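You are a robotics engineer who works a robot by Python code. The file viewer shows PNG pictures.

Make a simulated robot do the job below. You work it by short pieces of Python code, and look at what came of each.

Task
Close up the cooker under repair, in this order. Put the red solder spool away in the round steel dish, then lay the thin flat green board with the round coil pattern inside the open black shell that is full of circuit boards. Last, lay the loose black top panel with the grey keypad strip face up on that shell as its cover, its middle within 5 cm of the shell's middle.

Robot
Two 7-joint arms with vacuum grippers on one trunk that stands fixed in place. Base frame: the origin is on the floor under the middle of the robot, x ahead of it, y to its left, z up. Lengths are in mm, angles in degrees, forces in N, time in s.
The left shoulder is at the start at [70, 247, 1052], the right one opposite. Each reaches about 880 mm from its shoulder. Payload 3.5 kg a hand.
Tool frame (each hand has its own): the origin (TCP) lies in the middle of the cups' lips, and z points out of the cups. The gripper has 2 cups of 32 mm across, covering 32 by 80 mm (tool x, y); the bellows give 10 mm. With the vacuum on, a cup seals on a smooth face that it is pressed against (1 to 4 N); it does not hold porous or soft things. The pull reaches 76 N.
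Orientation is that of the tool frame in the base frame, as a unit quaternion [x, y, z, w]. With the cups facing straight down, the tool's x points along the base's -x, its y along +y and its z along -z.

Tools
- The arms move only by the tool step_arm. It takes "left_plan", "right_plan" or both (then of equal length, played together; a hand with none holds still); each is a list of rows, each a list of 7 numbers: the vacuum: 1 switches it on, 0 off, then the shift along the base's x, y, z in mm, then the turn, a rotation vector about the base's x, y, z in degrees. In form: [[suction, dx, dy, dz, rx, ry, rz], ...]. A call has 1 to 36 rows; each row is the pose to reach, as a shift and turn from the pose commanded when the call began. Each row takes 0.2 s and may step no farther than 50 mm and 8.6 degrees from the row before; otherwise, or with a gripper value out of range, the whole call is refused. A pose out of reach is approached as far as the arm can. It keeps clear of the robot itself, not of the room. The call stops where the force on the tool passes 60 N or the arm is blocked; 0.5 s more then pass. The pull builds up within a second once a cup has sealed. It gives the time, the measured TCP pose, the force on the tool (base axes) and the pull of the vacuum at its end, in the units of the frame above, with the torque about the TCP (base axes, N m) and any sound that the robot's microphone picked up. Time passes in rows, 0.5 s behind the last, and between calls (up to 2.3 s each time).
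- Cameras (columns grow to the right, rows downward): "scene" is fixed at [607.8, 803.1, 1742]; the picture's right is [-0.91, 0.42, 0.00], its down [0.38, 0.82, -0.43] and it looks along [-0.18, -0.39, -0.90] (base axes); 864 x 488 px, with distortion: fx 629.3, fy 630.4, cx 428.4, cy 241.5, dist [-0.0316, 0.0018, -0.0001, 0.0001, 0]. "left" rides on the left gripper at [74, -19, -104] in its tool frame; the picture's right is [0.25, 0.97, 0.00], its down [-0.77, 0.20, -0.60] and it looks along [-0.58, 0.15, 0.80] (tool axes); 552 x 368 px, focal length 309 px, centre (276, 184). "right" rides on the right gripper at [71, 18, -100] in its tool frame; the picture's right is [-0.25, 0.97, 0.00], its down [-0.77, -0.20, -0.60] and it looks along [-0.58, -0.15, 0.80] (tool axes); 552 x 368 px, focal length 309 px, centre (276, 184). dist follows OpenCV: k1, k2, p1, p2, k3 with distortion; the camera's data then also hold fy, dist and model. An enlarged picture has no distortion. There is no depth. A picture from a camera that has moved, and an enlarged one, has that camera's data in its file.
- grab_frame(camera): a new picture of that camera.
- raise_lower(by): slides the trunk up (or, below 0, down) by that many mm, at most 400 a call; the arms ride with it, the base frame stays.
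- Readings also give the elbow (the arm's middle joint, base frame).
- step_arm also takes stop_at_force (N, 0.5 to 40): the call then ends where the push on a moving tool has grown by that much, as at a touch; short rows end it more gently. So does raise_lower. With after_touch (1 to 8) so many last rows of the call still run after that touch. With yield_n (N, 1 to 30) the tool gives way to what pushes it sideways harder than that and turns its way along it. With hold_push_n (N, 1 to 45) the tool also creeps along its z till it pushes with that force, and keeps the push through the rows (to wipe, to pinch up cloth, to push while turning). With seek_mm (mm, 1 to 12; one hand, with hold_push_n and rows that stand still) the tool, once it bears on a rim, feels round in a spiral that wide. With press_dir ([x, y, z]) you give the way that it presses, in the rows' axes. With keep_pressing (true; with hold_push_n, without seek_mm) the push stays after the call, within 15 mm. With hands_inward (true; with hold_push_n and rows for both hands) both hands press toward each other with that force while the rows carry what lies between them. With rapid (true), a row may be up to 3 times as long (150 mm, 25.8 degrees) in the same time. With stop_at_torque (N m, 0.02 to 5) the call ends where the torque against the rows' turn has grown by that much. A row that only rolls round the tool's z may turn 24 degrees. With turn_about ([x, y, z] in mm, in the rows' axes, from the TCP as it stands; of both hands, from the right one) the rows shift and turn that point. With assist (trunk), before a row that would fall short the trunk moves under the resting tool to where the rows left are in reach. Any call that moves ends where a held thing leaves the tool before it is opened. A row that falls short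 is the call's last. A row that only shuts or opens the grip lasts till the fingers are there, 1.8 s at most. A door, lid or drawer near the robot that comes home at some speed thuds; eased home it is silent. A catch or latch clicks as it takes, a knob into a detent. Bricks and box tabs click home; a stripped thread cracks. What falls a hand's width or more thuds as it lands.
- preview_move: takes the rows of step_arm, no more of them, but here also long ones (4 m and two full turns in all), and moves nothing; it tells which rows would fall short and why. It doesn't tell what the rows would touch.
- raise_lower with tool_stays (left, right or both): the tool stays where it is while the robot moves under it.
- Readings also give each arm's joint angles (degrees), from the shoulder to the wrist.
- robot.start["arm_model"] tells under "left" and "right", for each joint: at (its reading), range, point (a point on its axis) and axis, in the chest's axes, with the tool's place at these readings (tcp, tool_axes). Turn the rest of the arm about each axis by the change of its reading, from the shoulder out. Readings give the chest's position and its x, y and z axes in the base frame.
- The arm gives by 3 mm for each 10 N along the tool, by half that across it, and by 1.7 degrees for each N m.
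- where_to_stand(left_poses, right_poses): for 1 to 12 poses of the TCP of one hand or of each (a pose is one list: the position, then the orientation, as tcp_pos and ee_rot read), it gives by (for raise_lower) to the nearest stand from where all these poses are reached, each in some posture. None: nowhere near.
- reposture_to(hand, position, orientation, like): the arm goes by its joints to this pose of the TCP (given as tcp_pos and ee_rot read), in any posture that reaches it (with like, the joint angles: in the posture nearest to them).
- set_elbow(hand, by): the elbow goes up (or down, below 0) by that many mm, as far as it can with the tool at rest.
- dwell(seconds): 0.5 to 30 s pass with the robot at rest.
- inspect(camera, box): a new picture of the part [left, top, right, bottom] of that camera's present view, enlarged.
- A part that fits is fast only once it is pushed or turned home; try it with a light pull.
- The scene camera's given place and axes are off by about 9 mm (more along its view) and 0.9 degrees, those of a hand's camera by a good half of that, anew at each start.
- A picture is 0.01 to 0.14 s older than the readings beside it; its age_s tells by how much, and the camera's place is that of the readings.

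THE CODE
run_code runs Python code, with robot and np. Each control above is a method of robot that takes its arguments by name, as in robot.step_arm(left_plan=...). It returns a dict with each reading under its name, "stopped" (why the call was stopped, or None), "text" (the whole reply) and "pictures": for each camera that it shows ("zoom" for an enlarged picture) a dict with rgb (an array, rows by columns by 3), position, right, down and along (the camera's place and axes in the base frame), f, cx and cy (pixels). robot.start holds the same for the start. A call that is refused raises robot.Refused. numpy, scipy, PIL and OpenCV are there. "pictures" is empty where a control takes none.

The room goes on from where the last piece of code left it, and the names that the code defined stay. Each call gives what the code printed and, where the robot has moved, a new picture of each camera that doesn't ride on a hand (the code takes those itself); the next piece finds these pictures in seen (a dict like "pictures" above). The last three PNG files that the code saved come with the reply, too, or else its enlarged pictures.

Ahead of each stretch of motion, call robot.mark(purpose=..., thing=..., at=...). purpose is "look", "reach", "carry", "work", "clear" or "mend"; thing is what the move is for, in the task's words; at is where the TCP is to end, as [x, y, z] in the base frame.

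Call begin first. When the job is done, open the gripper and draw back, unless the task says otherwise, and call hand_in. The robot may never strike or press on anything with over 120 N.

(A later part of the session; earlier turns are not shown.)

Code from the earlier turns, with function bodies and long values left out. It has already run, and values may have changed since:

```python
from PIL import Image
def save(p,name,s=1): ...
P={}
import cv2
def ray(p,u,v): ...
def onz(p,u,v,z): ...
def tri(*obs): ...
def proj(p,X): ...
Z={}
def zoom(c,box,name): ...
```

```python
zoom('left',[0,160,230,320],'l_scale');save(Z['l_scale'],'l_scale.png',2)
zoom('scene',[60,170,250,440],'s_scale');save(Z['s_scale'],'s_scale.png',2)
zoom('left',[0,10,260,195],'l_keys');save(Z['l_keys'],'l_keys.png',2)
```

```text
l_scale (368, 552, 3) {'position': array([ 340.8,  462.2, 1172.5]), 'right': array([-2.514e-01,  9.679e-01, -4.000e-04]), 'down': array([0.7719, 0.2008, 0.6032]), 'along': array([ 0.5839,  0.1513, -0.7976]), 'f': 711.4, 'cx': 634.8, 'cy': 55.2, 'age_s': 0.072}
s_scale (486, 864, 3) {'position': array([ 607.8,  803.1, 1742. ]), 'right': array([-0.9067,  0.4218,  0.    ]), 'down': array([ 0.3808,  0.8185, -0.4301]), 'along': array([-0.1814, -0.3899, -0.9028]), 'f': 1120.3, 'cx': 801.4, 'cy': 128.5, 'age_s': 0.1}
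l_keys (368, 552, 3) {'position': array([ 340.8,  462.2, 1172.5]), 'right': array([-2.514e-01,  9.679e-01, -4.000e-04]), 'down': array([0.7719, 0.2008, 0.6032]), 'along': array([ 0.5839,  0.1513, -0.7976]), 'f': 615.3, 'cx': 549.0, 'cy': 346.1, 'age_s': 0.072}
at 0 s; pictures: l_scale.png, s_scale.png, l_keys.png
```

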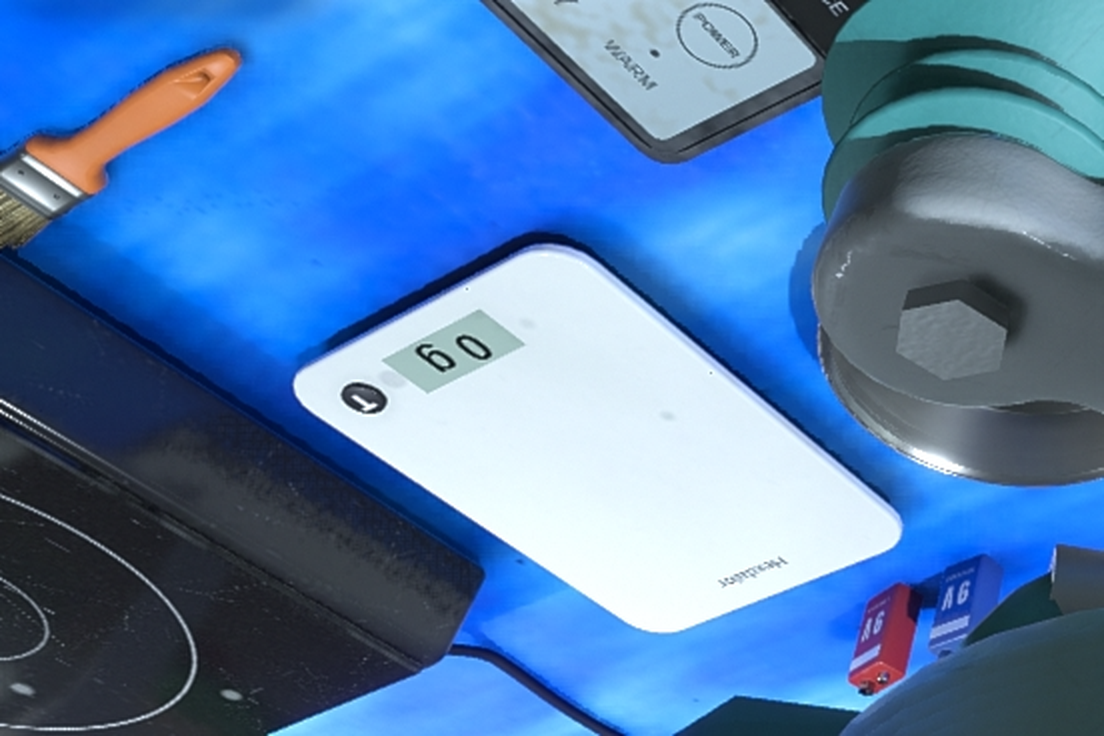

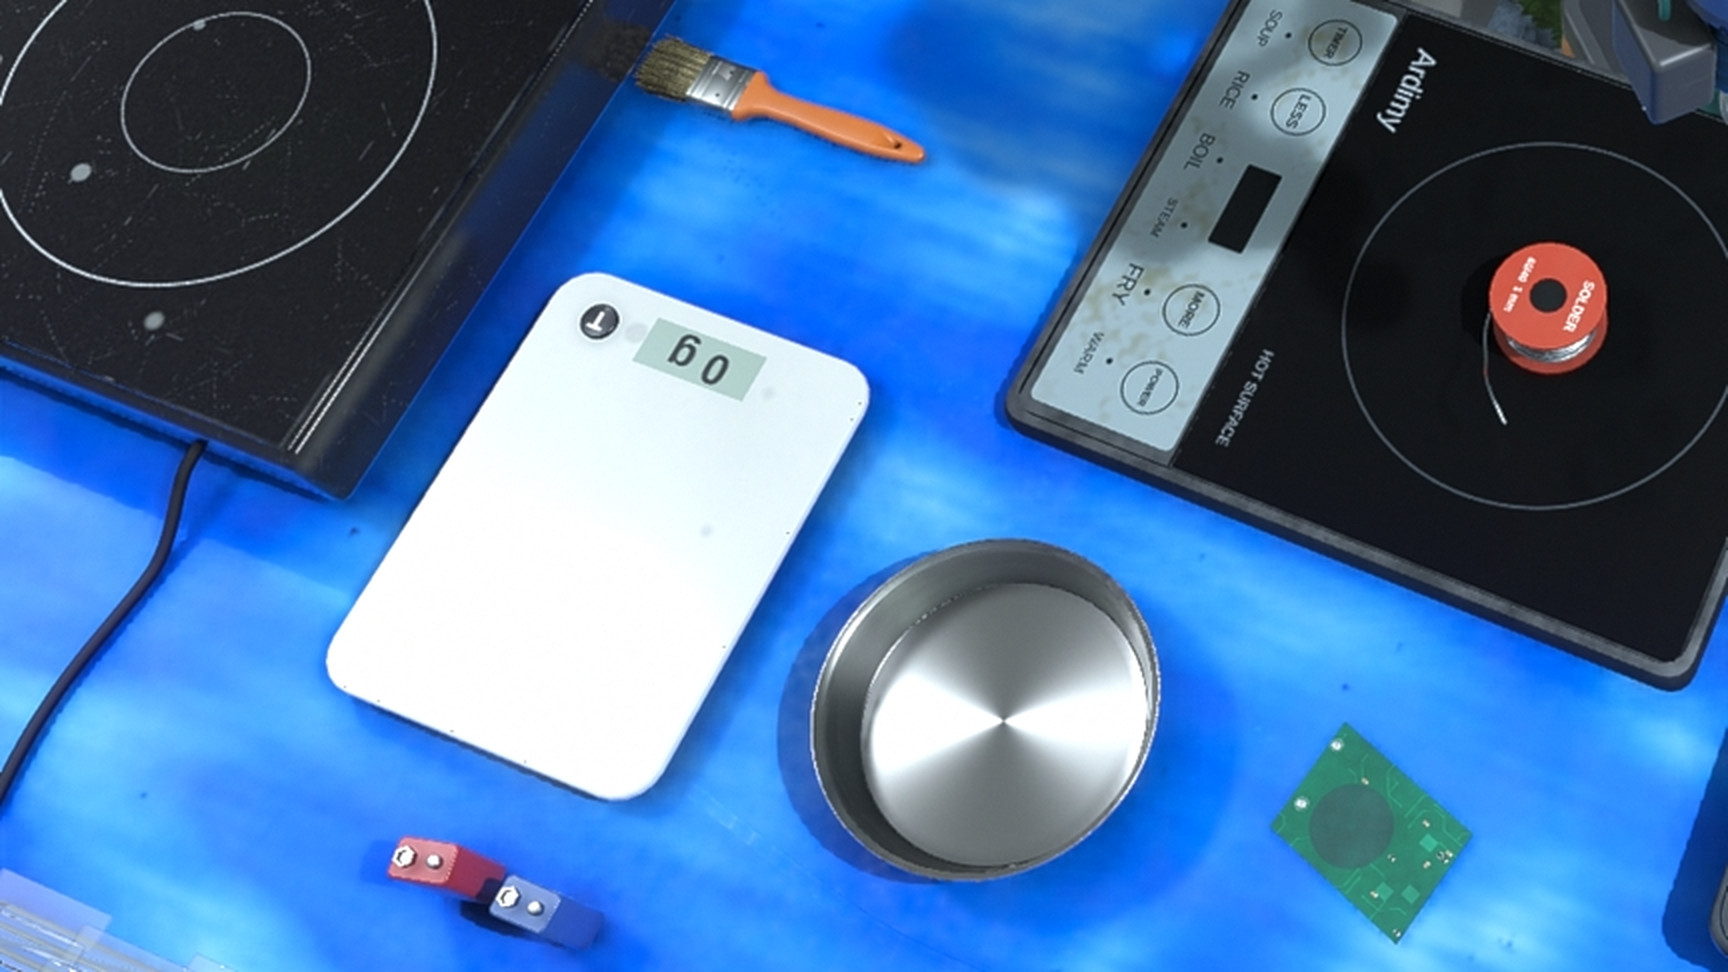

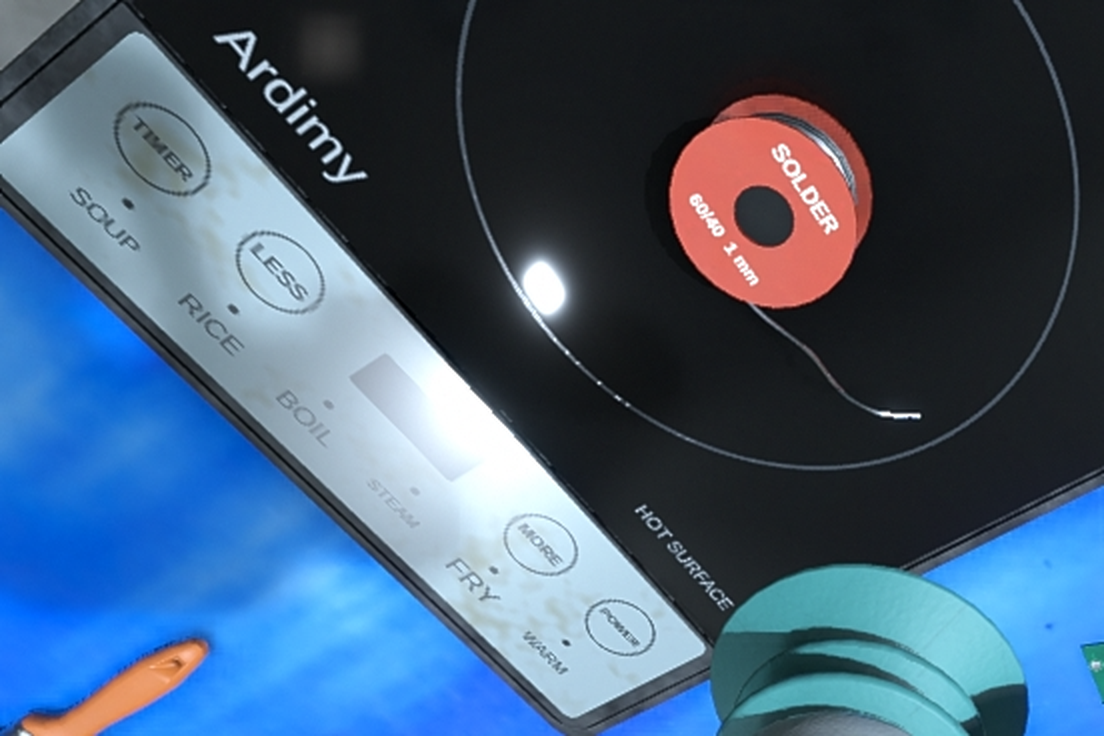

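```python
from scipy.spatial.transform import Rotation as Rot
from scipy.optimize import least_squares
def camof(n): return {'s':'scene','l':'left','r':'right'}[n[0]]
def corr(p,c):
    q=dict(p);R=np.array([p['right'],p['down'],p['along']]).T
    q['position']=np.array(p['position'])+R@c[:3]
    R2=R@Rot.from_rotvec(np.radians(c[3:6])).as_matrix()
    q['right'],q['down'],q['along']=R2.T
    return q
h=lambda n,u,v:(n,u/2,v/2)
OBS={ # name:(plane, obs)
'soup':('key',[h('s_scale',1288,35),h('l_keys',128,204),h('r_keys',237.5,159)]),
'rice':('key',[h('s_scale',1254.5,97),h('l_keys',233,309),h('r_keys',352.5,247)]),
'boil':('key',[h('s_scale',1220,160),h('l_keys',329,405),h('r_keys',460,328)]),
'steam':('key',[h('s_scale',1184,225),h('l_keys',415,491),h('r_keys',560,405)]),
'fry':('key',[h('s_scale',1147,292),h('l_keys',494,570),h('r_keys',655,477)]),
'warm':('key',[h('s_scale',1109,361),h('l_keys',566,643),h('r_keys',743,545),h('l_scale',655,53)]),
'd1':('scale',[h('s_scale',656,318),h('l_scale',382,360),h('r_scale',224,342)]),
'd2':('scale',[h('s_scale',767,355),h('l_scale',480,309),h('r_scale',366,218)]),
'd3':('scale',[h('s_scale',743,401),h('l_scale',525,344),h('r_scale',421,248)]),
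'd4':('scale',[h('s_scale',632,361),h('l_scale',429,393),h('r_scale',278,368)]),
'spot':('scale',[h('s_scale',706,531),h('l_scale',668,416),h('r_scale',608,285)]),
'tspot':('table',[h('s_scale',354,532),h('l_scale',520,562),h('r_scale',322,585)]),
'spool':(None,[('s_spool',432.5,185),('l_spool',248,155)]),
'wtip':(None,[('s_spool',357,402),('l_spool',384,330)]),
'hub':(None,[('s_shell',384,313),('l_shell',354,94)]),
'post1':('post',[('s_shell',240,366),('l_shell',225,294)]),
'post2':('post',[('s_shell',287,205),('l_shell',132,101)]),
'b1':('board',[('s_board',379,55),('l_board',103,169)]),
'b2':('board',[('s_board',596,245),('l_board',386,126)]),
'b4':('board',[('s_board',250,232),('l_board',163,320)]),
'bc1':(None,[('s_board',413,156),('l_board',203,197)]),
'bc2':(None,[('s_board',516,228),('l_board',322,168)]),
'tspot2':('table',[('s_dish',816,221),('l_board',53,137)]),
}
TC={'left':np.array([416.2,479.5,1067.7]),'right':np.array([498.0,79.1,1047.0])}
# lip outline points: (img, hand, side, pts, scale)
LIPS=[('s_lcup','left',1,[(339.5,325),(529.5,322),(440,408),(360,377),(510,375),(395,400),(480,398),(352,280),(521,286)],1),
('s_rcup','right',1,[(380,247),(559,232),(465,305),(400,286),(530,284),(545,197)],1),
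('s_rcup','right',-1,[(296,72),(310,106),(340,123)],1),
('l_cups','left',-1,[(79,215),(105,140),(170,97),(250,82),(330,97),(400,139),(450,198),(471,260),(462,305)],2),
('l_cups','left',1,[(645,303),(690,257),(760,220),(835,210),(910,226),(970,268),(1002,335),(992,385)],2),
('r_cups','right',-1,[(76,360),(100,283),(165,233),(250,214),(330,228),(400,262),(440,307)],2),
('r_cups','right',1,[(629,265),(650,190),(700,131),(770,92),(855,78),(940,95),(1005,145),(1038,225)],2)]
BOLTS=[('s_lcup','left',1,443,248),('s_rcup','right',1,441,127),('l_cups','left',-1,218/2,484/2),('l_cups','left',1,860/2,598/2),('r_cups','right',-1,223/2,607/2),('r_cups','right',1,883/2,479/2)]
PL=['key','scale','table','post','board']
KNOWNZ={}
def solve():
    global C,PT,PZ
    names=list(OBS)
    X0=[tri(*[(Z[o[0]],o[1],o[2]) for o in OBS[n][1]])[0] for n in names]
    x0=np.concatenate([np.zeros(18),[760]*len(PL),[35,16],np.ravel(X0)])
    def un(x): return dict(zip(['scene','left','right'],x[:18].reshape(3,6))),dict(zip(PL,x[18:18+len(PL)])),x[18+len(PL):20+len(PL)],dict(zip(names,x[20+len(PL):].reshape(-1,3)))
    def res(x,v=False):
        C,PZ,(hb,rl),PT=un(x);r=[]
        cache={}
        def cam(n):
            if n not in cache: cache[n]=corr(Z[n],C[camof(n)])
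            return cache[n]
        r+=list(C['scene']/[7,7,12,.6,.6,.6])+list(C['left']/[3.5,3.5,5,.4,.4,.4])+list(C['right']/[3.5,3.5,5,.4,.4,.4])
        r.append((rl-16)/.2)
        for k,z in KNOWNZ.items(): r.append(((PZ[k] if k in PZ else PT[k][2])-z)/.7)
        for n in names:
            pl,ob=OBS[n]
            if pl: r.append((PT[n][2]-PZ[pl])/.3)
            for o in ob:
                e=proj(cam(o[0]),PT[n])-o[1:];r+=list(e/.7)
                if v and np.abs(e).max()>1.5: print('  res',n,o[0],e.round(1))
        for n,hd,s,pts,sc in LIPS:
            for u,w in pts:
                X=onz(cam(n),u/sc,w/sc,TC[hd][2]);e=np.linalg.norm(X-TC[hd]-[0,24*s,0])-rl;r.append(e/.6)
                if v and abs(e)>.6: print('  lip',n,s,round(e,2))
        for n,hd,s,u,w in BOLTS:
            e=(onz(cam(n),u,w,TC[hd][2]+hb)-TC[hd]-[0,24*s,0])[:2];r+=list(e/.5)
            if v and np.abs(e).max()>.5: print('  bolt',n,s,e.round(2))
        return np.array(r)
    s=least_squares(res,x0,loss='soft_l1',x_scale='jac');res(s.x,True)
    C,PZ,e,PT=un(s.x)
    sd=np.sqrt(np.diag(np.linalg.inv(s.jac.T@s.jac)));_,sz,_,sp=un(sd)
    print('cost',s.cost,e)
    for k in C: print(k,C[k].round(2))
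    print({k:(round(PZ[k],1),round(sz[k],1)) for k in PZ})
    for k in PT: print(k,PT[k].round(1),sp[k].round(1))
solve()
def cz(n): return corr(Z[n],C[camof(n)])
```

```text
res post1 s_shell [1.7 0. ]
cost 17.931414099636232 [26.75283998 16.38581814]
scene [-0.84  0.72  1.74  0.34 -1.07 -0.41]
left [-0.52 -8.37 -0.88 -0.5  -0.51 -0.17]
right [-1.410e+00  1.310e+00 -1.726e+01 -2.800e-01  1.000e-02  1.200e-01]
{'key': (np.float64(768.1), np.float64(1.5)), 'scale': (np.float64(768.4), np.float64(1.5)), 'table': (np.float64(750.2), np.float64(1.5)), 'post': (np.float64(784.5), np.float64(1.3)), 'board': (np.float64(751.7), np.float64(1.3))}
soup [522.8 187.4 768.1] [0.9 0.8 1.5]
rice [551.  214.2 768.1] [1.  0.8 1.5]
boil [579.  241.  768.1] [1.1 0.8 1.5]
steam [607.1 267.5 768.1] [1.2 0.8 1.5]
fry [635.3 294.3 768.1] [1.3 0.8 1.5]
warm [663.5 320.9 768.1] [1.4 0.7 1.5]
d1 [853.7 210.1 768.4] [1.8 1.1 1.5]
d2 [810.9 252.1 768.5] [1.7 1.  1.5]
d3 [827.5 268.6 768.5] [1.7 0.9 1.5]
d4 [870.  226.8 768.3] [1.8 1.1 1.5]
spot [858.8 325.  768.4] [1.9 0.9 1.5]
tspot [1014.5  247.8  750.2] [2.4 1.2 1.5]
spool [465.3 388.8 797.6] [0.9 0.6 1.4]
wtip [509.9 443.3 810. ] [0.9 0.6 1.1]
hub [368.7 686.5 781.5] [1.1 1.3 1.4]
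post1 [494.9 676.9 784.5] [1.3 1.2 1.3]
post2 [401.2 571.9 784.5] [1.  1.  1.3]
b1 [624.3 523.2 751.7] [1.3 0.8 1.3]
b2 [591.4 592.2 751.8] [1.3 0.9 1.3]
b4 [671.4 552.5 751.7] [1.5 0.8 1.3]
bc1 [625.9 551.7 752.3] [1.4 0.8 1.3]
bc2 [608.5 579.9 752.3] [1.3 0.9 1.3]
tspot2 [618.5 508.  750.2] [1.3 0.8 1.4]
at 0 s; pictures: none, as the robot has not moved
```

```python
def ortho(p,z,x0,x1,y0,y1,s,name,grid=50):
    # image up = +x, left = +y
    xs=np.arange(x1,x0,-1/s);ys=np.arange(y1,y0,-1/s)
    X,Y=np.meshgrid(xs,ys,indexing='ij');W=np.stack([X,Y,np.full_like(X,z)],-1)
    uv=proj(p,W)
    im=cv2.remap(np.asarray(p['rgb']).astype(np.uint8),(uv[0]-.5).astype('f4'),(uv[1]-.5).astype('f4'),cv2.INTER_CUBIC)
    if grid:
        for x in range(int(np.ceil(x0/grid)*grid),int(x1),grid):
            r=int((x1-x)*s);cv2.line(im,(0,r),(12,r),(255,255,0),1);cv2.putText(im,str(x),(14,r+4),0,.45,(255,255,0),1)
            for y in range(int(np.ceil(y0/grid)*grid),int(y1),grid):
                c=int((y1-y)*s);cv2.drawMarker(im,(c,r),(255,255,0),0,6,1);cv2.putText(im,str(y),(c-12,14),0,.45,(255,255,0),1)
    Image.fromarray(im).save(name);return im
def circ(pts):
    pts=np.array(pts)[:,:2];A=np.c_[2*pts,np.ones(len(pts))];s=np.linalg.lstsq(A,(pts**2).sum(1),rcond=None)[0]
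    r=np.sqrt(s[2]+s[0]**2+s[1]**2);return s[:2].round(1),round(r,1),np.abs(np.linalg.norm(pts-s[:2],axis=1)-r).max().round(2)
p=cz('s_spool')
print('spool outer',circ([onz(p,*q,797.6) for q in [(333,185),(532,185),(432,95),(432,276)]]))
print('spool hole',circ([onz(p,*q,797.6) for q in [(400,185),(465,185),(432,155),(432,214)]]))
print('spool base',circ([onz(p,*q,769) for q in [(338,232),(533,232),(435,319),(366,293),(505,293)]]))
p=cz('s_board')
B=[onz(p,*q,751.7) for q in [(379,55),(596,245),(466,432),(250,232)]];print('board',np.round(B,1),np.mean(B,0),[np.linalg.norm(B[i]-B[i-1]).round(1) for i in range(4)])
print('coil',circ([onz(p,*q,751.7) for q in [(318,235),(461,230),(390,160),(388,305)]]))
p=cz('s_dish')
print('dish floor',onz(p,446,258,752))
for z in [790,800,810]: print(z,circ([onz(p,*q,z) for q in [(237,262),(614,225),(440,60),(410,432),(300,120),(560,360),(290,385),(560,107)]]))
zoom('scene',[400,225,730,488],'s_shell2')
ortho(cz('s_shell'),790,100,560,420,880,2.2,'o_shell.png')
ortho(cz('s_panel'),768,250,730,120,620,2,'o_panel.png')
ortho(cz('s_board'),751.7,570,690,510,630,6,'o_board.png',10);
```

```text
spool outer (array([465.2, 388.8]), np.float64(27.0), np.float64(0.02))
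spool hole (array([465.2, 388.8]), np.float64(8.8), np.float64(0.0))
spool base (array([465.5, 389.2]), np.float64(27.1), np.float64(0.2))
board [[624.4 523.2 751.7]
 [591.4 592.3 751.7]
 [639.2 621.8 751.7]
 [671.5 552.5 751.7]] [631.60807789 572.45325174 751.7       ] [np.float64(55.4), np.float64(76.5), np.float64(56.2), np.float64(76.4)]
coil (array([638.6, 567.3]), np.float64(18.5), np.float64(0.03))
dish floor [763.43694953 460.10641971 752.        ]
790 (array([762.7, 462.8]), np.float64(74.6), np.float64(1.62))
800 (array([761.1, 466.3]), np.float64(73.8), np.float64(1.61))
810 (array([759.5, 469.9]), np.float64(73.0), np.float64(1.59))
s_shell2 (486, 864, 3) {'position': array([ 607.8,  803.1, 1742. ]), 'right': array([-0.9067,  0.4218,  0.    ]), 'down': array([ 0.3808,  0.8185, -0.4301]), 'along': array([-0.1814, -0.3899, -0.9028]), 'f': 1152.0, 'cx': 178.6, 'cy': 30.3, 'age_s': 0.1}
at 0 s; pictures: o_shell.png, o_panel.png, o_board.png
```

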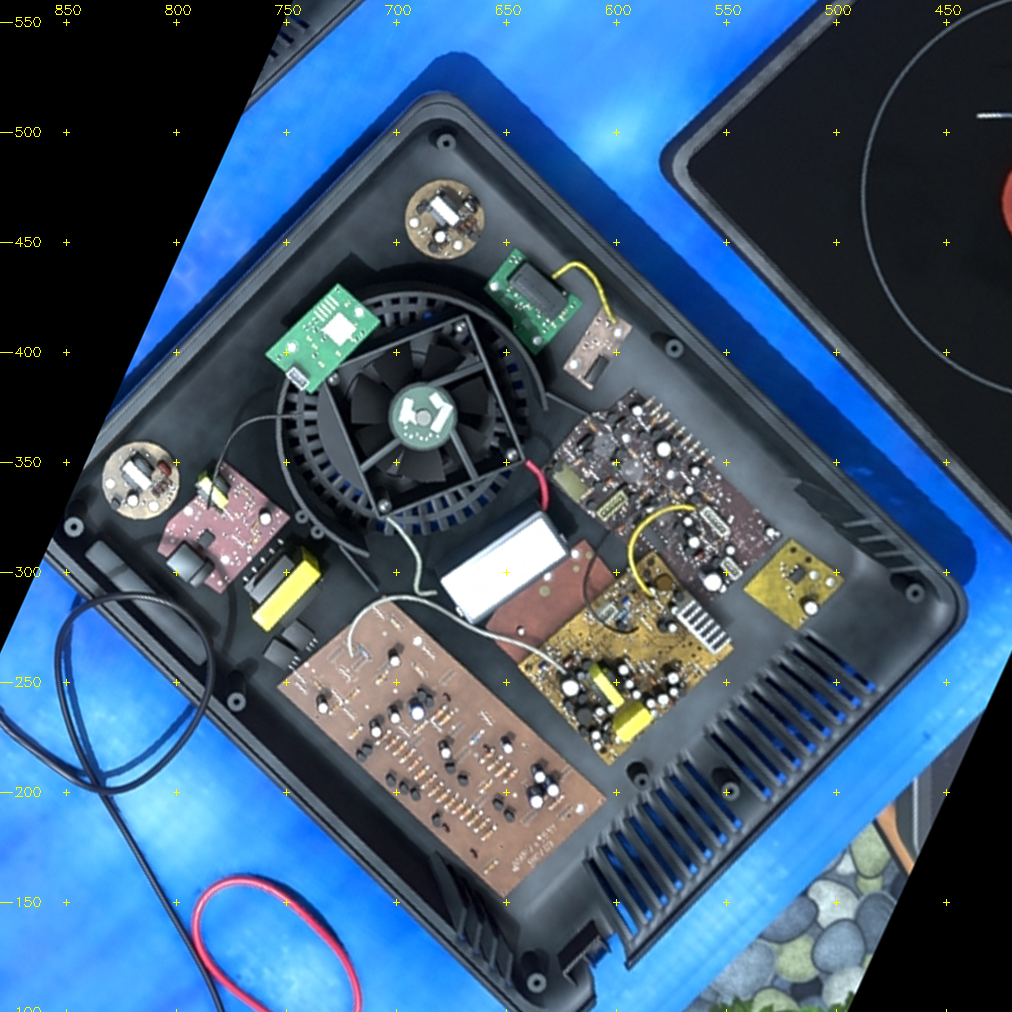

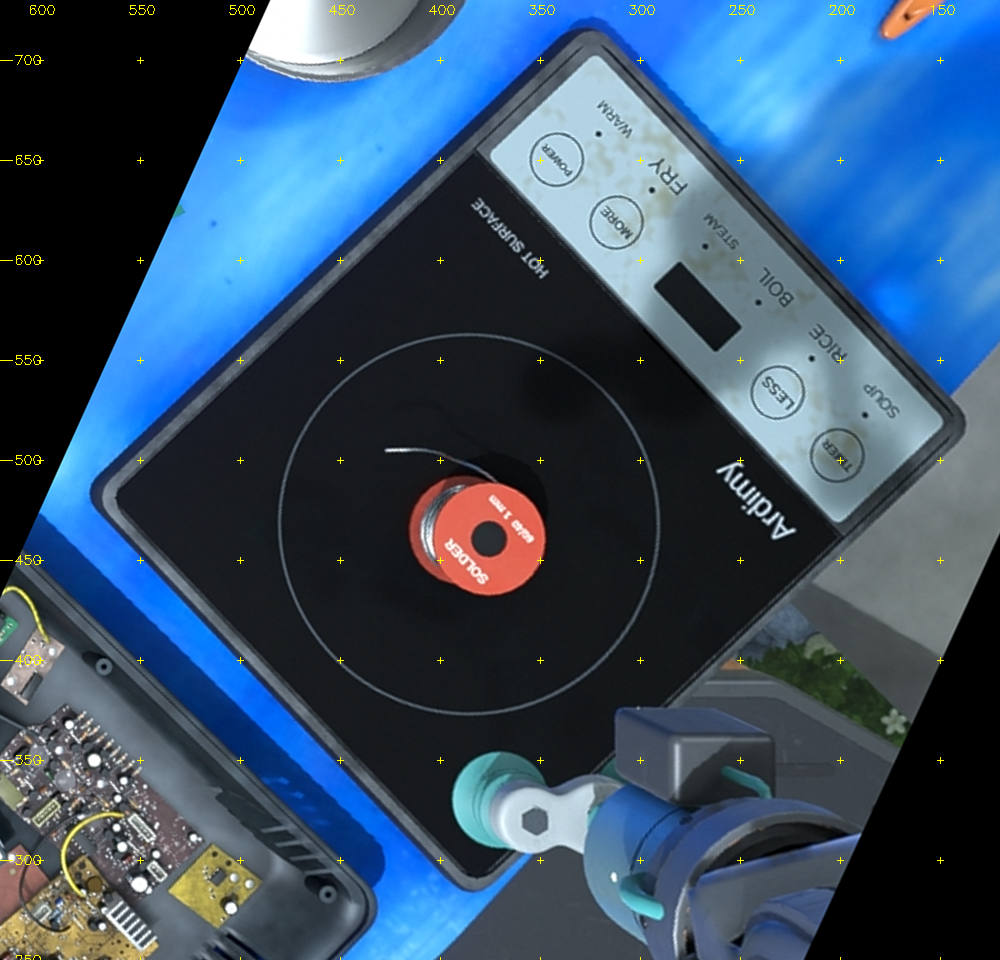

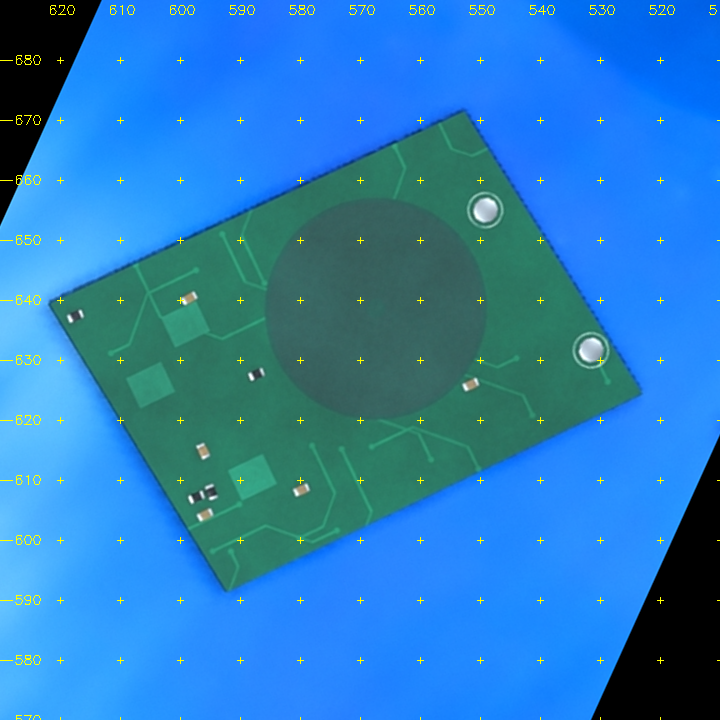

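```python
p=cz('s_dish')
rim_s=[(237,262),(614,225),(440,60),(410,432),(300,124),(560,356),(290,387),(560,105)]
rim_r=[(946,90),(960,10),(965,143),(1010,180),(1090,201)]
rim_l=[(77,500),(110,570),(180,618),(300,641),(390,625)]
for z in [780,790,795,800,810]:
    c,r,e=circ([onz(p,*q,z) for q in rim_s])
    print(z,c,r,e,[round(np.linalg.norm(onz(cz('r_scale'),u/2,v/2,z)[:2]-c)-r,1) for u,v in rim_r],[round(np.linalg.norm(onz(cz('l_cups'),u/2,v/2,z)[:2]-c)-r,1) for u,v in rim_l])
print('floor',circ([onz(p,*q,752) for q in [(293,275),(470,108),(600,240),(430,415),(335,165),(570,160),(335,378)]]))
ortho(p,790,670,860,365,555,4,'o_dish.png',10)
DOWN=[0,1,0,0]
for pos in [[753,464,783],[740,455,783],[730,450,783],[740,455,850]]:
    print(pos,robot.where_to_stand(left_poses=[pos+DOWN])['text'])
    d=np.array(pos)-TC['left']
    print(robot.preview_move(left_plan=[[0,*d,0,0,0]])['text'])
zoom('scene',[610,390,730,488],'s_cable');zoom('scene',[480,260,690,400],'s_in');
```

```text
780 [764.3 459.2] 75.2 0.89 [np.float64(-9.8), np.float64(-13.8), np.float64(-5.0), np.float64(0.4), np.float64(7.2)] [np.float64(0.3), np.float64(8.3), np.float64(12.9), np.float64(13.2), np.float64(10.9)]
790 [762.7 462.8] 74.5 0.89 [np.float64(-1.2), np.float64(-1.4), np.float64(-0.7), np.float64(-0.0), np.float64(1.2)] [np.float64(0.1), np.float64(2.9), np.float64(3.6), np.float64(1.6), np.float64(-0.2)]
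795 [761.9 464.6] 74.1 0.88 [np.float64(3.8), np.float64(5.2), np.float64(2.5), np.float64(0.9), np.float64(-0.6)] [np.float64(0.5), np.float64(0.6), np.float64(-0.7), np.float64(-4.2), np.float64(-5.5)]
800 [761.1 466.4] 73.7 0.88 [np.float64(9.1), np.float64(11.8), np.float64(6.2), np.float64(2.7), np.float64(-1.6)] [np.float64(1.4), np.float64(-1.3), np.float64(-4.8), np.float64(-9.9), np.float64(-10.9)]
810 [759.4 470. ] 72.9 0.87 [np.float64(20.7), np.float64(25.2), np.float64(15.2), np.float64(8.3), np.float64(-1.0)] [np.float64(4.0), np.float64(-3.9), np.float64(-12.3), np.float64(-21.3), np.float64(-21.2)]
floor (array([763.4, 459.5]), np.float64(63.5), np.float64(0.89))
[753, 464, 783] by: None
left hand would fall short: row 1 (row 1: the arm is stretched; short by 36.0 mm and 0.0 degrees; no clear posture reaches the last pose from here; it does with the tool turned by [21.0, -21.0, 0.0] degrees about the base axes; with assist the robot looks for a place from which the rows are in reach)
[740, 455, 783] by: None
left hand would fall short: row 1 (row 1: the arm is stretched; short by 17.0 mm and 0.0 degrees; no clear posture reaches the last pose from here; it does with the tool turned by [21.0, -21.0, 0.0] degrees about the base axes; with assist the robot looks for a place from which the rows are in reach)
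[730, 450, 783] by: None
every row is in reach
[740, 455, 850] by: None
left hand would fall short: row 1 (row 1: the arm is stretched; short by 10.0 mm and 0.0 degrees; no clear posture reaches the last pose from here; it does with the tool turned by [21.0, -21.0, 0.0] degrees about the base axes; with assist the robot looks for a place from which the rows are in reach)
s_cable (486, 864, 3) {'position': array([ 607.8,  803.1, 1742. ]), 'right': array([-0.9067,  0.4218,  0.    ]), 'down': array([ 0.3808,  0.8185, -0.4301]), 'along': array([-0.1814, -0.3899, -0.9028]), 'f': 3054.4, 'cx': -751.5, 'cy': -722.8, 'age_s': 0.1}
s_in (486, 864, 3) {'position': array([ 607.8,  803.1, 1742. ]), 'right': array([-0.9067,  0.4218,  0.    ]), 'down': array([ 0.3808,  0.8185, -0.4301]), 'along': array([-0.1814, -0.3899, -0.9028]), 'f': 2172.4, 'cx': -112.1, 'cy': -64.0, 'age_s': 0.1}
at 0 s; pictures: scene, o_dish.png, s_cable.png, s_in.png
```

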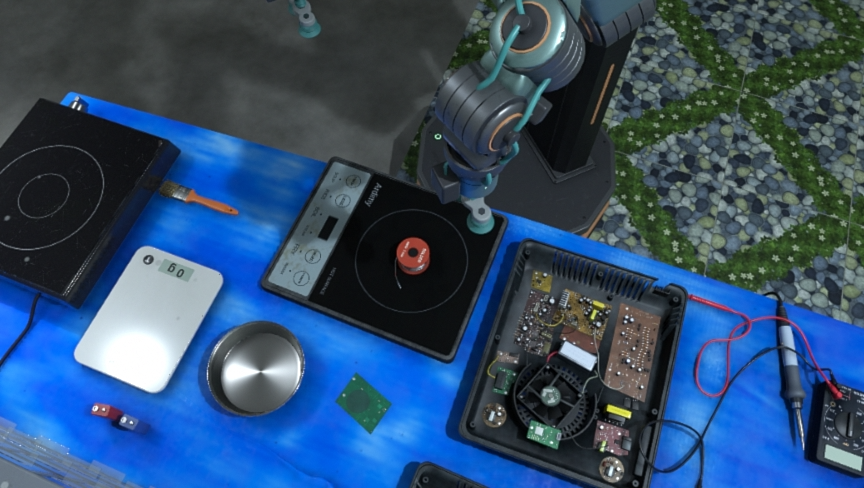

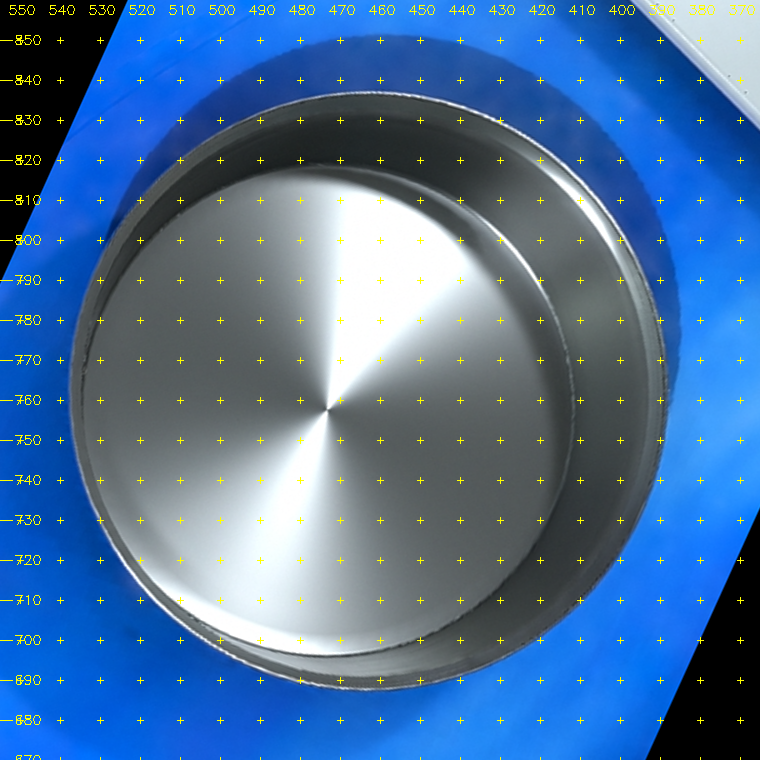

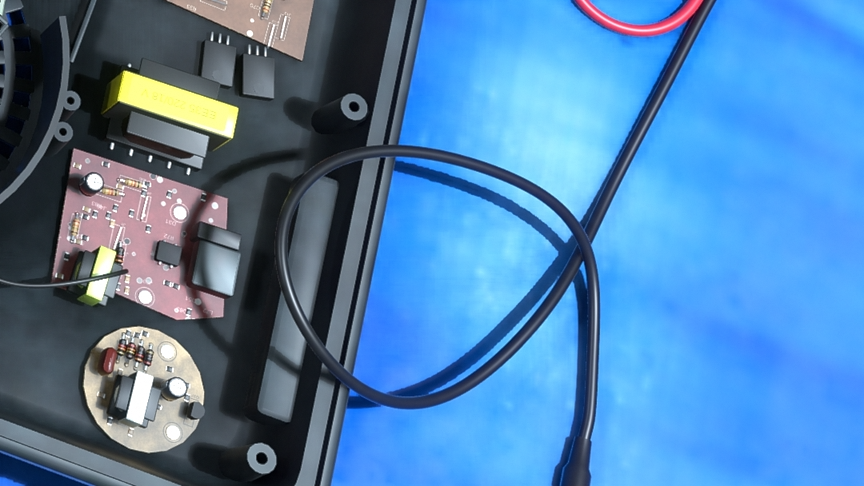

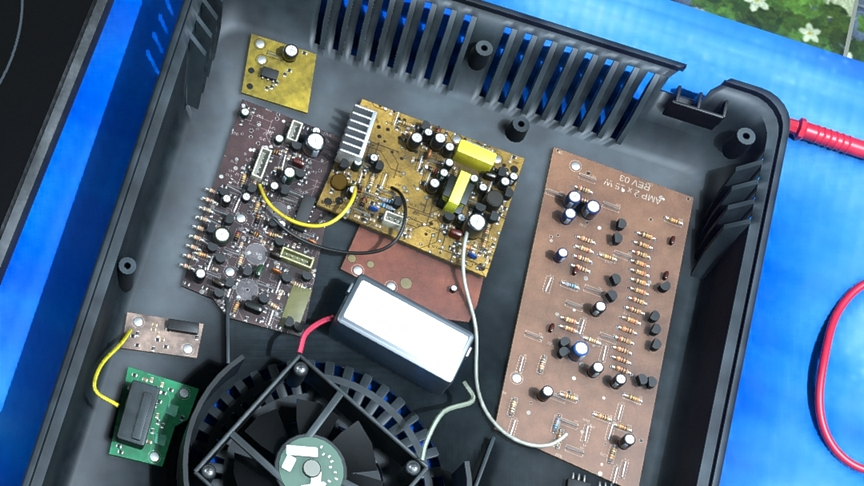

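```python
from scipy.spatial.transform import Slerp
R0=Rot.from_quat([0,1,0,0])
def ori(yaw,tilt=0,tdir=0):
    # tilt: cups point outward toward azimuth tdir
    a=np.radians(tdir);ax=np.array([np.sin(a),-np.cos(a),0])
    return Rot.from_rotvec(ax*np.radians(tilt))*Rot.from_euler('z',yaw,degrees=True)*R0
CMD={'p':TC['left'].copy(),'R':Rot.from_quat(robot.start['left_ee_rot'])}
def show(r):
    print({k:r[k] for k in r if k.startswith('left_') or k in('clock','stopped','chest position','sound')})
    ex=[l for l in r['text'].split('\n') if not l.startswith(('left_','right_','chest','trunk','clock'))]
    if ex: print(ex)
def bez(ctrl,n=400):
    from scipy.interpolate import BSpline
    ctrl=np.array(ctrl,float);k=min(3,len(ctrl)-1);m=len(ctrl)
    t=np.r_[[0]*k,np.linspace(0,1,m-k+1),[1]*k]
    return BSpline(t,ctrl,k)(np.linspace(0,1,n))
def rows(ctrl,R,suc,v=38,w=6.5,rs=(0,1),n=None):
    pts=bez([CMD['p']]+list(ctrl));s=np.r_[0,np.cumsum(np.linalg.norm(np.diff(pts,axis=0),axis=1))]
    rv=(R*CMD['R'].inv()).as_rotvec(degrees=True)
    for N in ([n] if n else range(2,37)):
        t=np.arange(0,N+1)/N;e=(1-np.cos(np.pi*t))/2*.7+.3*t
        Pp=np.stack([np.interp(e*s[-1],s,pts[:,i]) for i in range(3)],1)-CMD['p']
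        f=np.clip((e-rs[0])/(rs[1]-rs[0]),0,1);RV=f[:,None]*rv
        if np.linalg.norm(np.diff(Pp,axis=0),axis=1).max()<=v and np.linalg.norm(np.diff(RV,axis=0),axis=1).max()<=w: break
    return [[suc,*map(float,Pp[i]),*map(float,RV[i])] for i in range(1,N+1)]
def go(pl,**kw):
    global LAST
    r=robot.step_arm(left_plan=pl,**kw);LAST=r
    if r['stopped']:
        CMD['p']=np.array(r['left_tcp_pos']);
        if np.abs(np.array(pl)[:,4:]).max()>1e-3: CMD['R']=Rot.from_quat(r['left_ee_rot'])
    else:
        CMD['p']=CMD['p']+pl[-1][1:4];CMD['R']=Rot.from_rotvec(pl[-1][4:],degrees=True)*CMD['R']
    show(r);print('cmd',CMD['p'].round(1));return r
def tcp_for(cup,R,side=-1): return np.array(cup,float)-R.apply([0,24*side,0])
DC=np.array([763.2,460.8])
for tilt in [5,7,9]:
    R=ori(25,tilt,25);sp=np.r_[DC+[-16,-16],786]
    T=tcp_for(sp,R);W=T-R.apply([0,0,190]);fc=T+R.apply([0,24,0])
    print(tilt,T.round(1),'wrist dist',np.linalg.norm(W-[70,246.5,1052]).round(1),'free cup r',np.linalg.norm(fc[:2]-DC).round(1))
    print(robot.preview_move(left_plan=[[0,*(T-CMD['p']),*(R*CMD['R'].inv()).as_rotvec(degrees=True)]])['text'])
```

```text
5 [737.1 466.6 786. ] wrist dist 690.3 free cup r 45.5
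every row is in reach
7 [737.1 466.6 786. ] wrist dist 683.8 free cup r 45.5
every row is in reach
9 [737.1 466.6 786. ] wrist dist 677.5 free cup r 45.5
every row is in reach
at 0 s; pictures: scene
```

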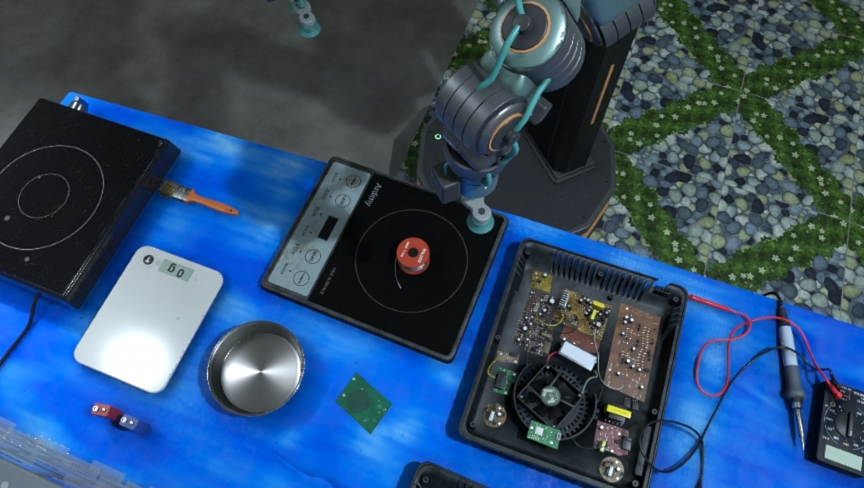

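```python
R1=ori(25)
T=tcp_for([465.3,388.8,797.6],R1);H=T+[0,0,30]
robot.mark(purpose='reach',thing='red solder spool',at=[float(v) for v in T])
pl=rows([H+[0,0,90],H],R1,0,rs=(0,.9));print(len(pl),robot.preview_move(left_plan=pl)['text'])
go(pl)
def grab(c,name,s=2):
    p=robot.grab_frame(camera=c)['pictures'][c];Z[name]=p;save(p,name+'.png',s);return p
grab('left','l_hov1')
print(proj(cz('l_hov1'),[465.3,388.8,797.6]))
ortho(cz('l_hov1'),797.6,415,515,339,439,7,'o_sp.png',10);
```

```text
10 every row is in reach
{'stopped': None, 'clock': 2.5, 'left_tcp_pos': [456.1, 411.7, 827.3], 'left_ee_rot': [-0.215, 0.977, -0.001, -0.001], 'left_force': [0.1, -1.5, -0.5], 'left_moment': [-0.01, -0.01, 0.0], 'left_pull': 0.0, 'left_joint angles': [132.3, -3.8, -39.7, 114.9, -33.3, -22.6, 11.9], 'left_elbow': [352.2, 241.4, 1275.5], 'chest position': [-0.5, -0.3, 1051.8]}
["left joints allow a turn about the tool's z of: [190.0, -170.0]"]
cmd [455.2 410.6 827.6]
[227.61216824 147.01284504]
at 3 s; pictures: scene, l_hov1.png, o_sp.png
```

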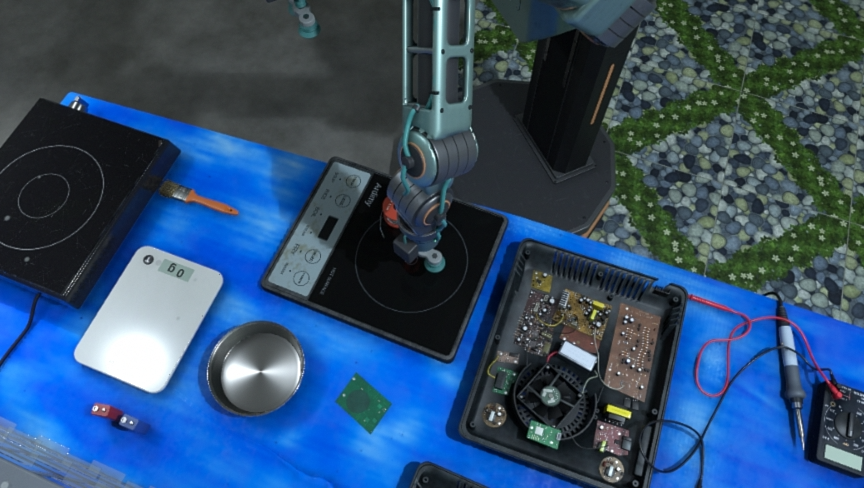

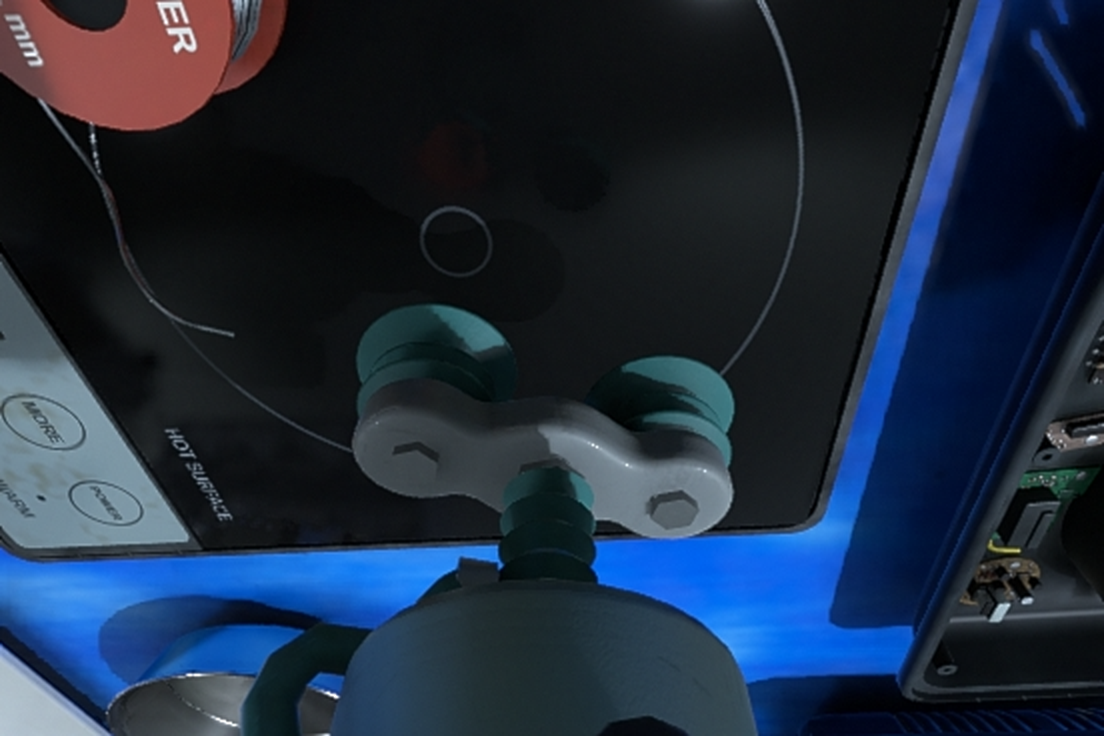

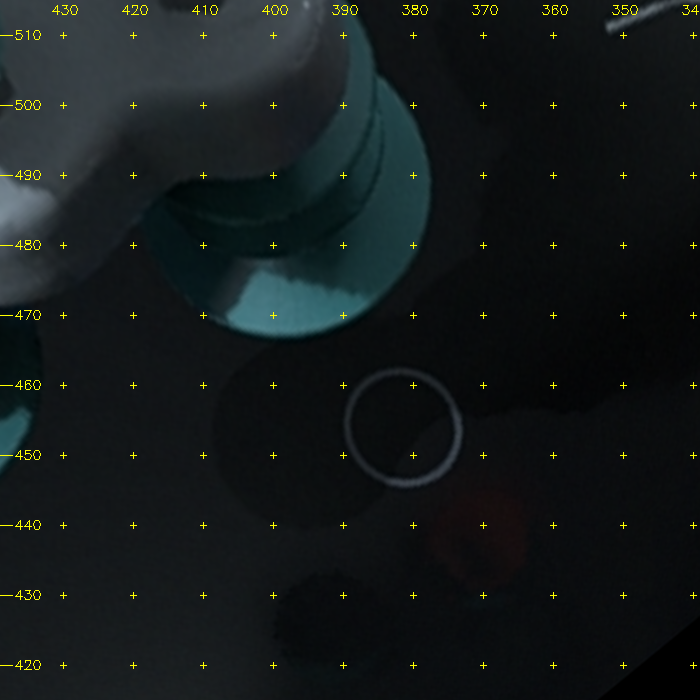

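```python
zoom('left',[0,0,180,175],'l_sp2');save(Z['l_sp2'],'l_sp2.png',2)
zoom('scene',[350,175,450,255],'s_sp2')
grab('right','r_1');
```

```text
l_sp2 (368, 552, 3) {'position': array([396. , 364.1, 930.3]), 'right': array([-0.6361,  0.7716,  0.0008]), 'down': array([0.616 , 0.5073, 0.6027]), 'along': array([ 0.4646,  0.3839, -0.798 ]), 'f': 650.4, 'cx': 580.4, 'cy': 386.9, 'age_s': 0.088}
s_sp2 (486, 864, 3) {'position': array([ 607.8,  803.1, 1742. ]), 'right': array([-0.9067,  0.4218,  0.    ]), 'down': array([ 0.3808,  0.8185, -0.4301]), 'along': array([-0.1814, -0.3899, -0.9028]), 'f': 3828.4, 'cx': 604.9, 'cy': 404.1, 'age_s': 0.082}
at 3 s; pictures: l_sp2.png, s_sp2.png, r_1.png
```

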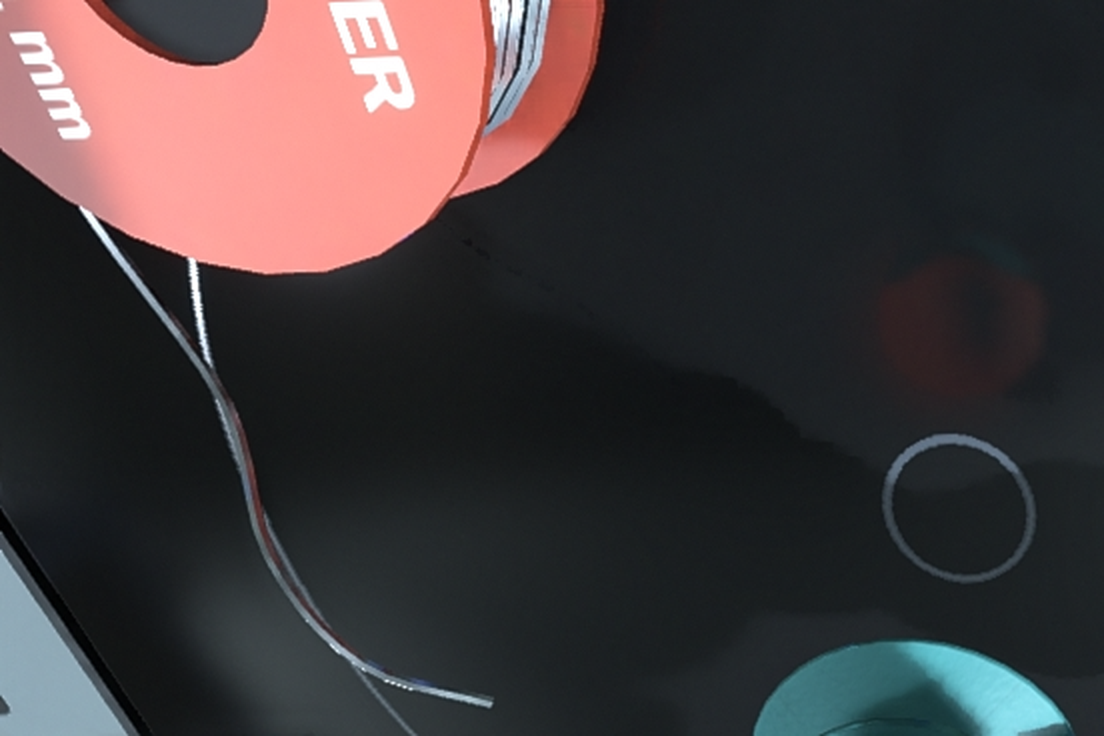

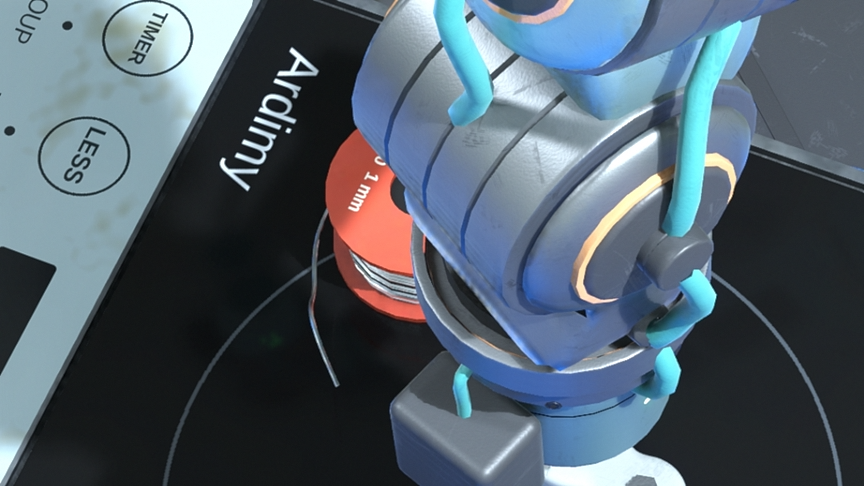

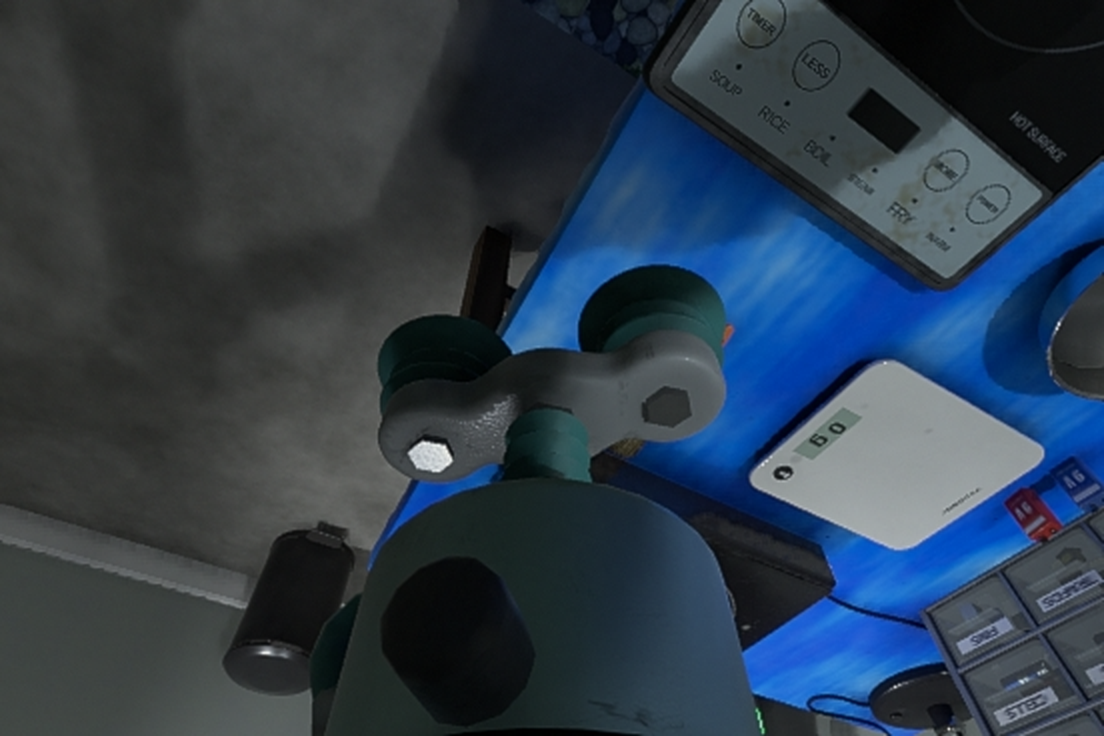

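```python
OBS['wtip2']=(None,[('s_sp2',337,385),h('l_sp2',492,703)])
OBS['warm'][1].append(h('l_hov1',39.5,497.5))
OBS['post1'][1].append(h('l_hov1',947,670))
OBS['soup'][1].append(('s_sp2',67,26));OBS['rice'][1].append(('s_sp2',9.5,131))
solve()
zt=PT['spool'][2]
p=cz('l_sp2')
print(circ([onz(p,u/2,v/2,zt) for u,v in [(0,150),(80,207),(190,258),(267,274),(328,271),(380,255),(425,226),(455,185),(482,120),(490,50)]]))
print(circ([onz(p,u/2,v/2,zt) for u,v in [(85,0),(130,40),(170,60),(205,66),(240,56),(262,30),(267,0)]]))
p=cz('s_sp2')
print(circ([onz(p,u,v,zt) for u,v in [(357,127),(335,158),(326,195),(335,230),(360,258),(410,276)]]))
```

```text
cost 22.46579645351068 [26.86886296 16.49496242]
scene [-4.75  0.06 -1.38  0.27 -0.79 -0.47]
left [-0.98 -8.44 -1.95 -0.48 -0.3  -0.04]
right [ -1.51   1.64 -17.73  -0.12   0.05   0.09]
{'key': (np.float64(767.0), np.float64(1.1)), 'scale': (np.float64(767.1), np.float64(1.2)), 'table': (np.float64(749.2), np.float64(1.2)), 'post': (np.float64(784.7), np.float64(0.9)), 'board': (np.float64(751.3), np.float64(1.0))}
soup [522.  188.3 766.9] [0.7 0.5 1.1]
rice [550.1 215.  767. ] [0.7 0.5 1.1]
boil [578.3 241.9 767. ] [0.8 0.5 1.1]
steam [606.5 268.5 767. ] [0.9 0.5 1.1]
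fry [634.6 295.3 767.1] [1.  0.5 1.1]
warm [662.9 321.9 767. ] [1.  0.5 1. ]
d1 [853.3 211.1 767.1] [1.4 0.8 1.2]
d2 [810.6 253.1 767.2] [1.3 0.7 1.2]
d3 [827.2 269.6 767.2] [1.3 0.7 1.2]
d4 [869.7 227.8 767. ] [1.4 0.8 1.2]
spot [858.5 326.1 767.1] [1.4 0.7 1.2]
tspot [1013.8  248.9  749.1] [1.8 1.  1.2]
spool [464.4 389.7 797.1] [0.6 0.4 1. ]
wtip [509.3 444.3 809.4] [0.7 0.4 0.9]
hub [367.7 688.5 781.6] [0.8 0.9 1.3]
post1 [494.6 678.7 784.7] [0.9 0.9 0.9]
post2 [400.2 573.3 784.7] [0.7 0.6 0.9]
b1 [623.9 524.6 751.2] [1.  0.5 1. ]
b2 [591.  593.8 751.4] [1.  0.6 1. ]
b4 [671.2 554.  751.3] [1.1 0.5 1. ]
bc1 [625.6 553.2 751.8] [1.  0.5 1. ]
bc2 [608.1 581.5 752. ] [1.  0.5 1. ]
tspot2 [618.2 509.3 749.4] [1.  0.5 1.1]
wtip2 [499.3 352.4 809.7] [0.6 0.3 0.8]
(array([453.7, 299.5]), np.float64(27.0), np.float64(0.13))
(array([454. , 299.7]), np.float64(8.7), np.float64(0.05))
(array([451.7, 299.7]), np.float64(28.0), np.float64(0.37))
at 3 s; pictures: none, as the robot has not moved
```

```python
SP=np.array([453.9,299.5,797.2])
T=tcp_for(SP,R1)-[.7,.8,0];H=T+[0,0,14]
robot.mark(purpose='reach',thing='red solder spool',at=[float(v) for v in T])
pl=rows([H+[0,3,17],H],R1,0,v=32);print(len(pl),robot.preview_move(left_plan=pl)['text'])
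r=go(pl)
grab('left','l_hov2')
print('cup',np.array(r['left_tcp_pos'])+Rot.from_quat(r['left_ee_rot']).apply([0,-24,0]))
ortho(cz('l_hov2'),797.2,404,504,250,350,7,'o_sp.png',10);
```

```text
4 every row is in reach
{'stopped': None, 'clock': 3.8, 'left_tcp_pos': [441.9, 320.4, 811.0], 'left_ee_rot': [-0.214, 0.977, -0.001, -0.001], 'left_force': [-0.6, -0.6, -0.5], 'left_moment': [0.04, -0.02, -0.01], 'left_pull': 0.1, 'left_joint angles': [135.7, -10.6, -26.9, 122.9, -26.8, -16.6, 19.6], 'left_elbow': [339.4, 195.4, 1287.6], 'chest position': [-0.4, -0.0, 1051.7]}
["left joints allow a turn about the tool's z of: [70.0, -160.0]"]
cmd [443.1 320.5 811.2]
cup [451.93251137 298.59753741 811.03661203]
at 4 s; pictures: scene, l_hov2.png, o_sp.png
```

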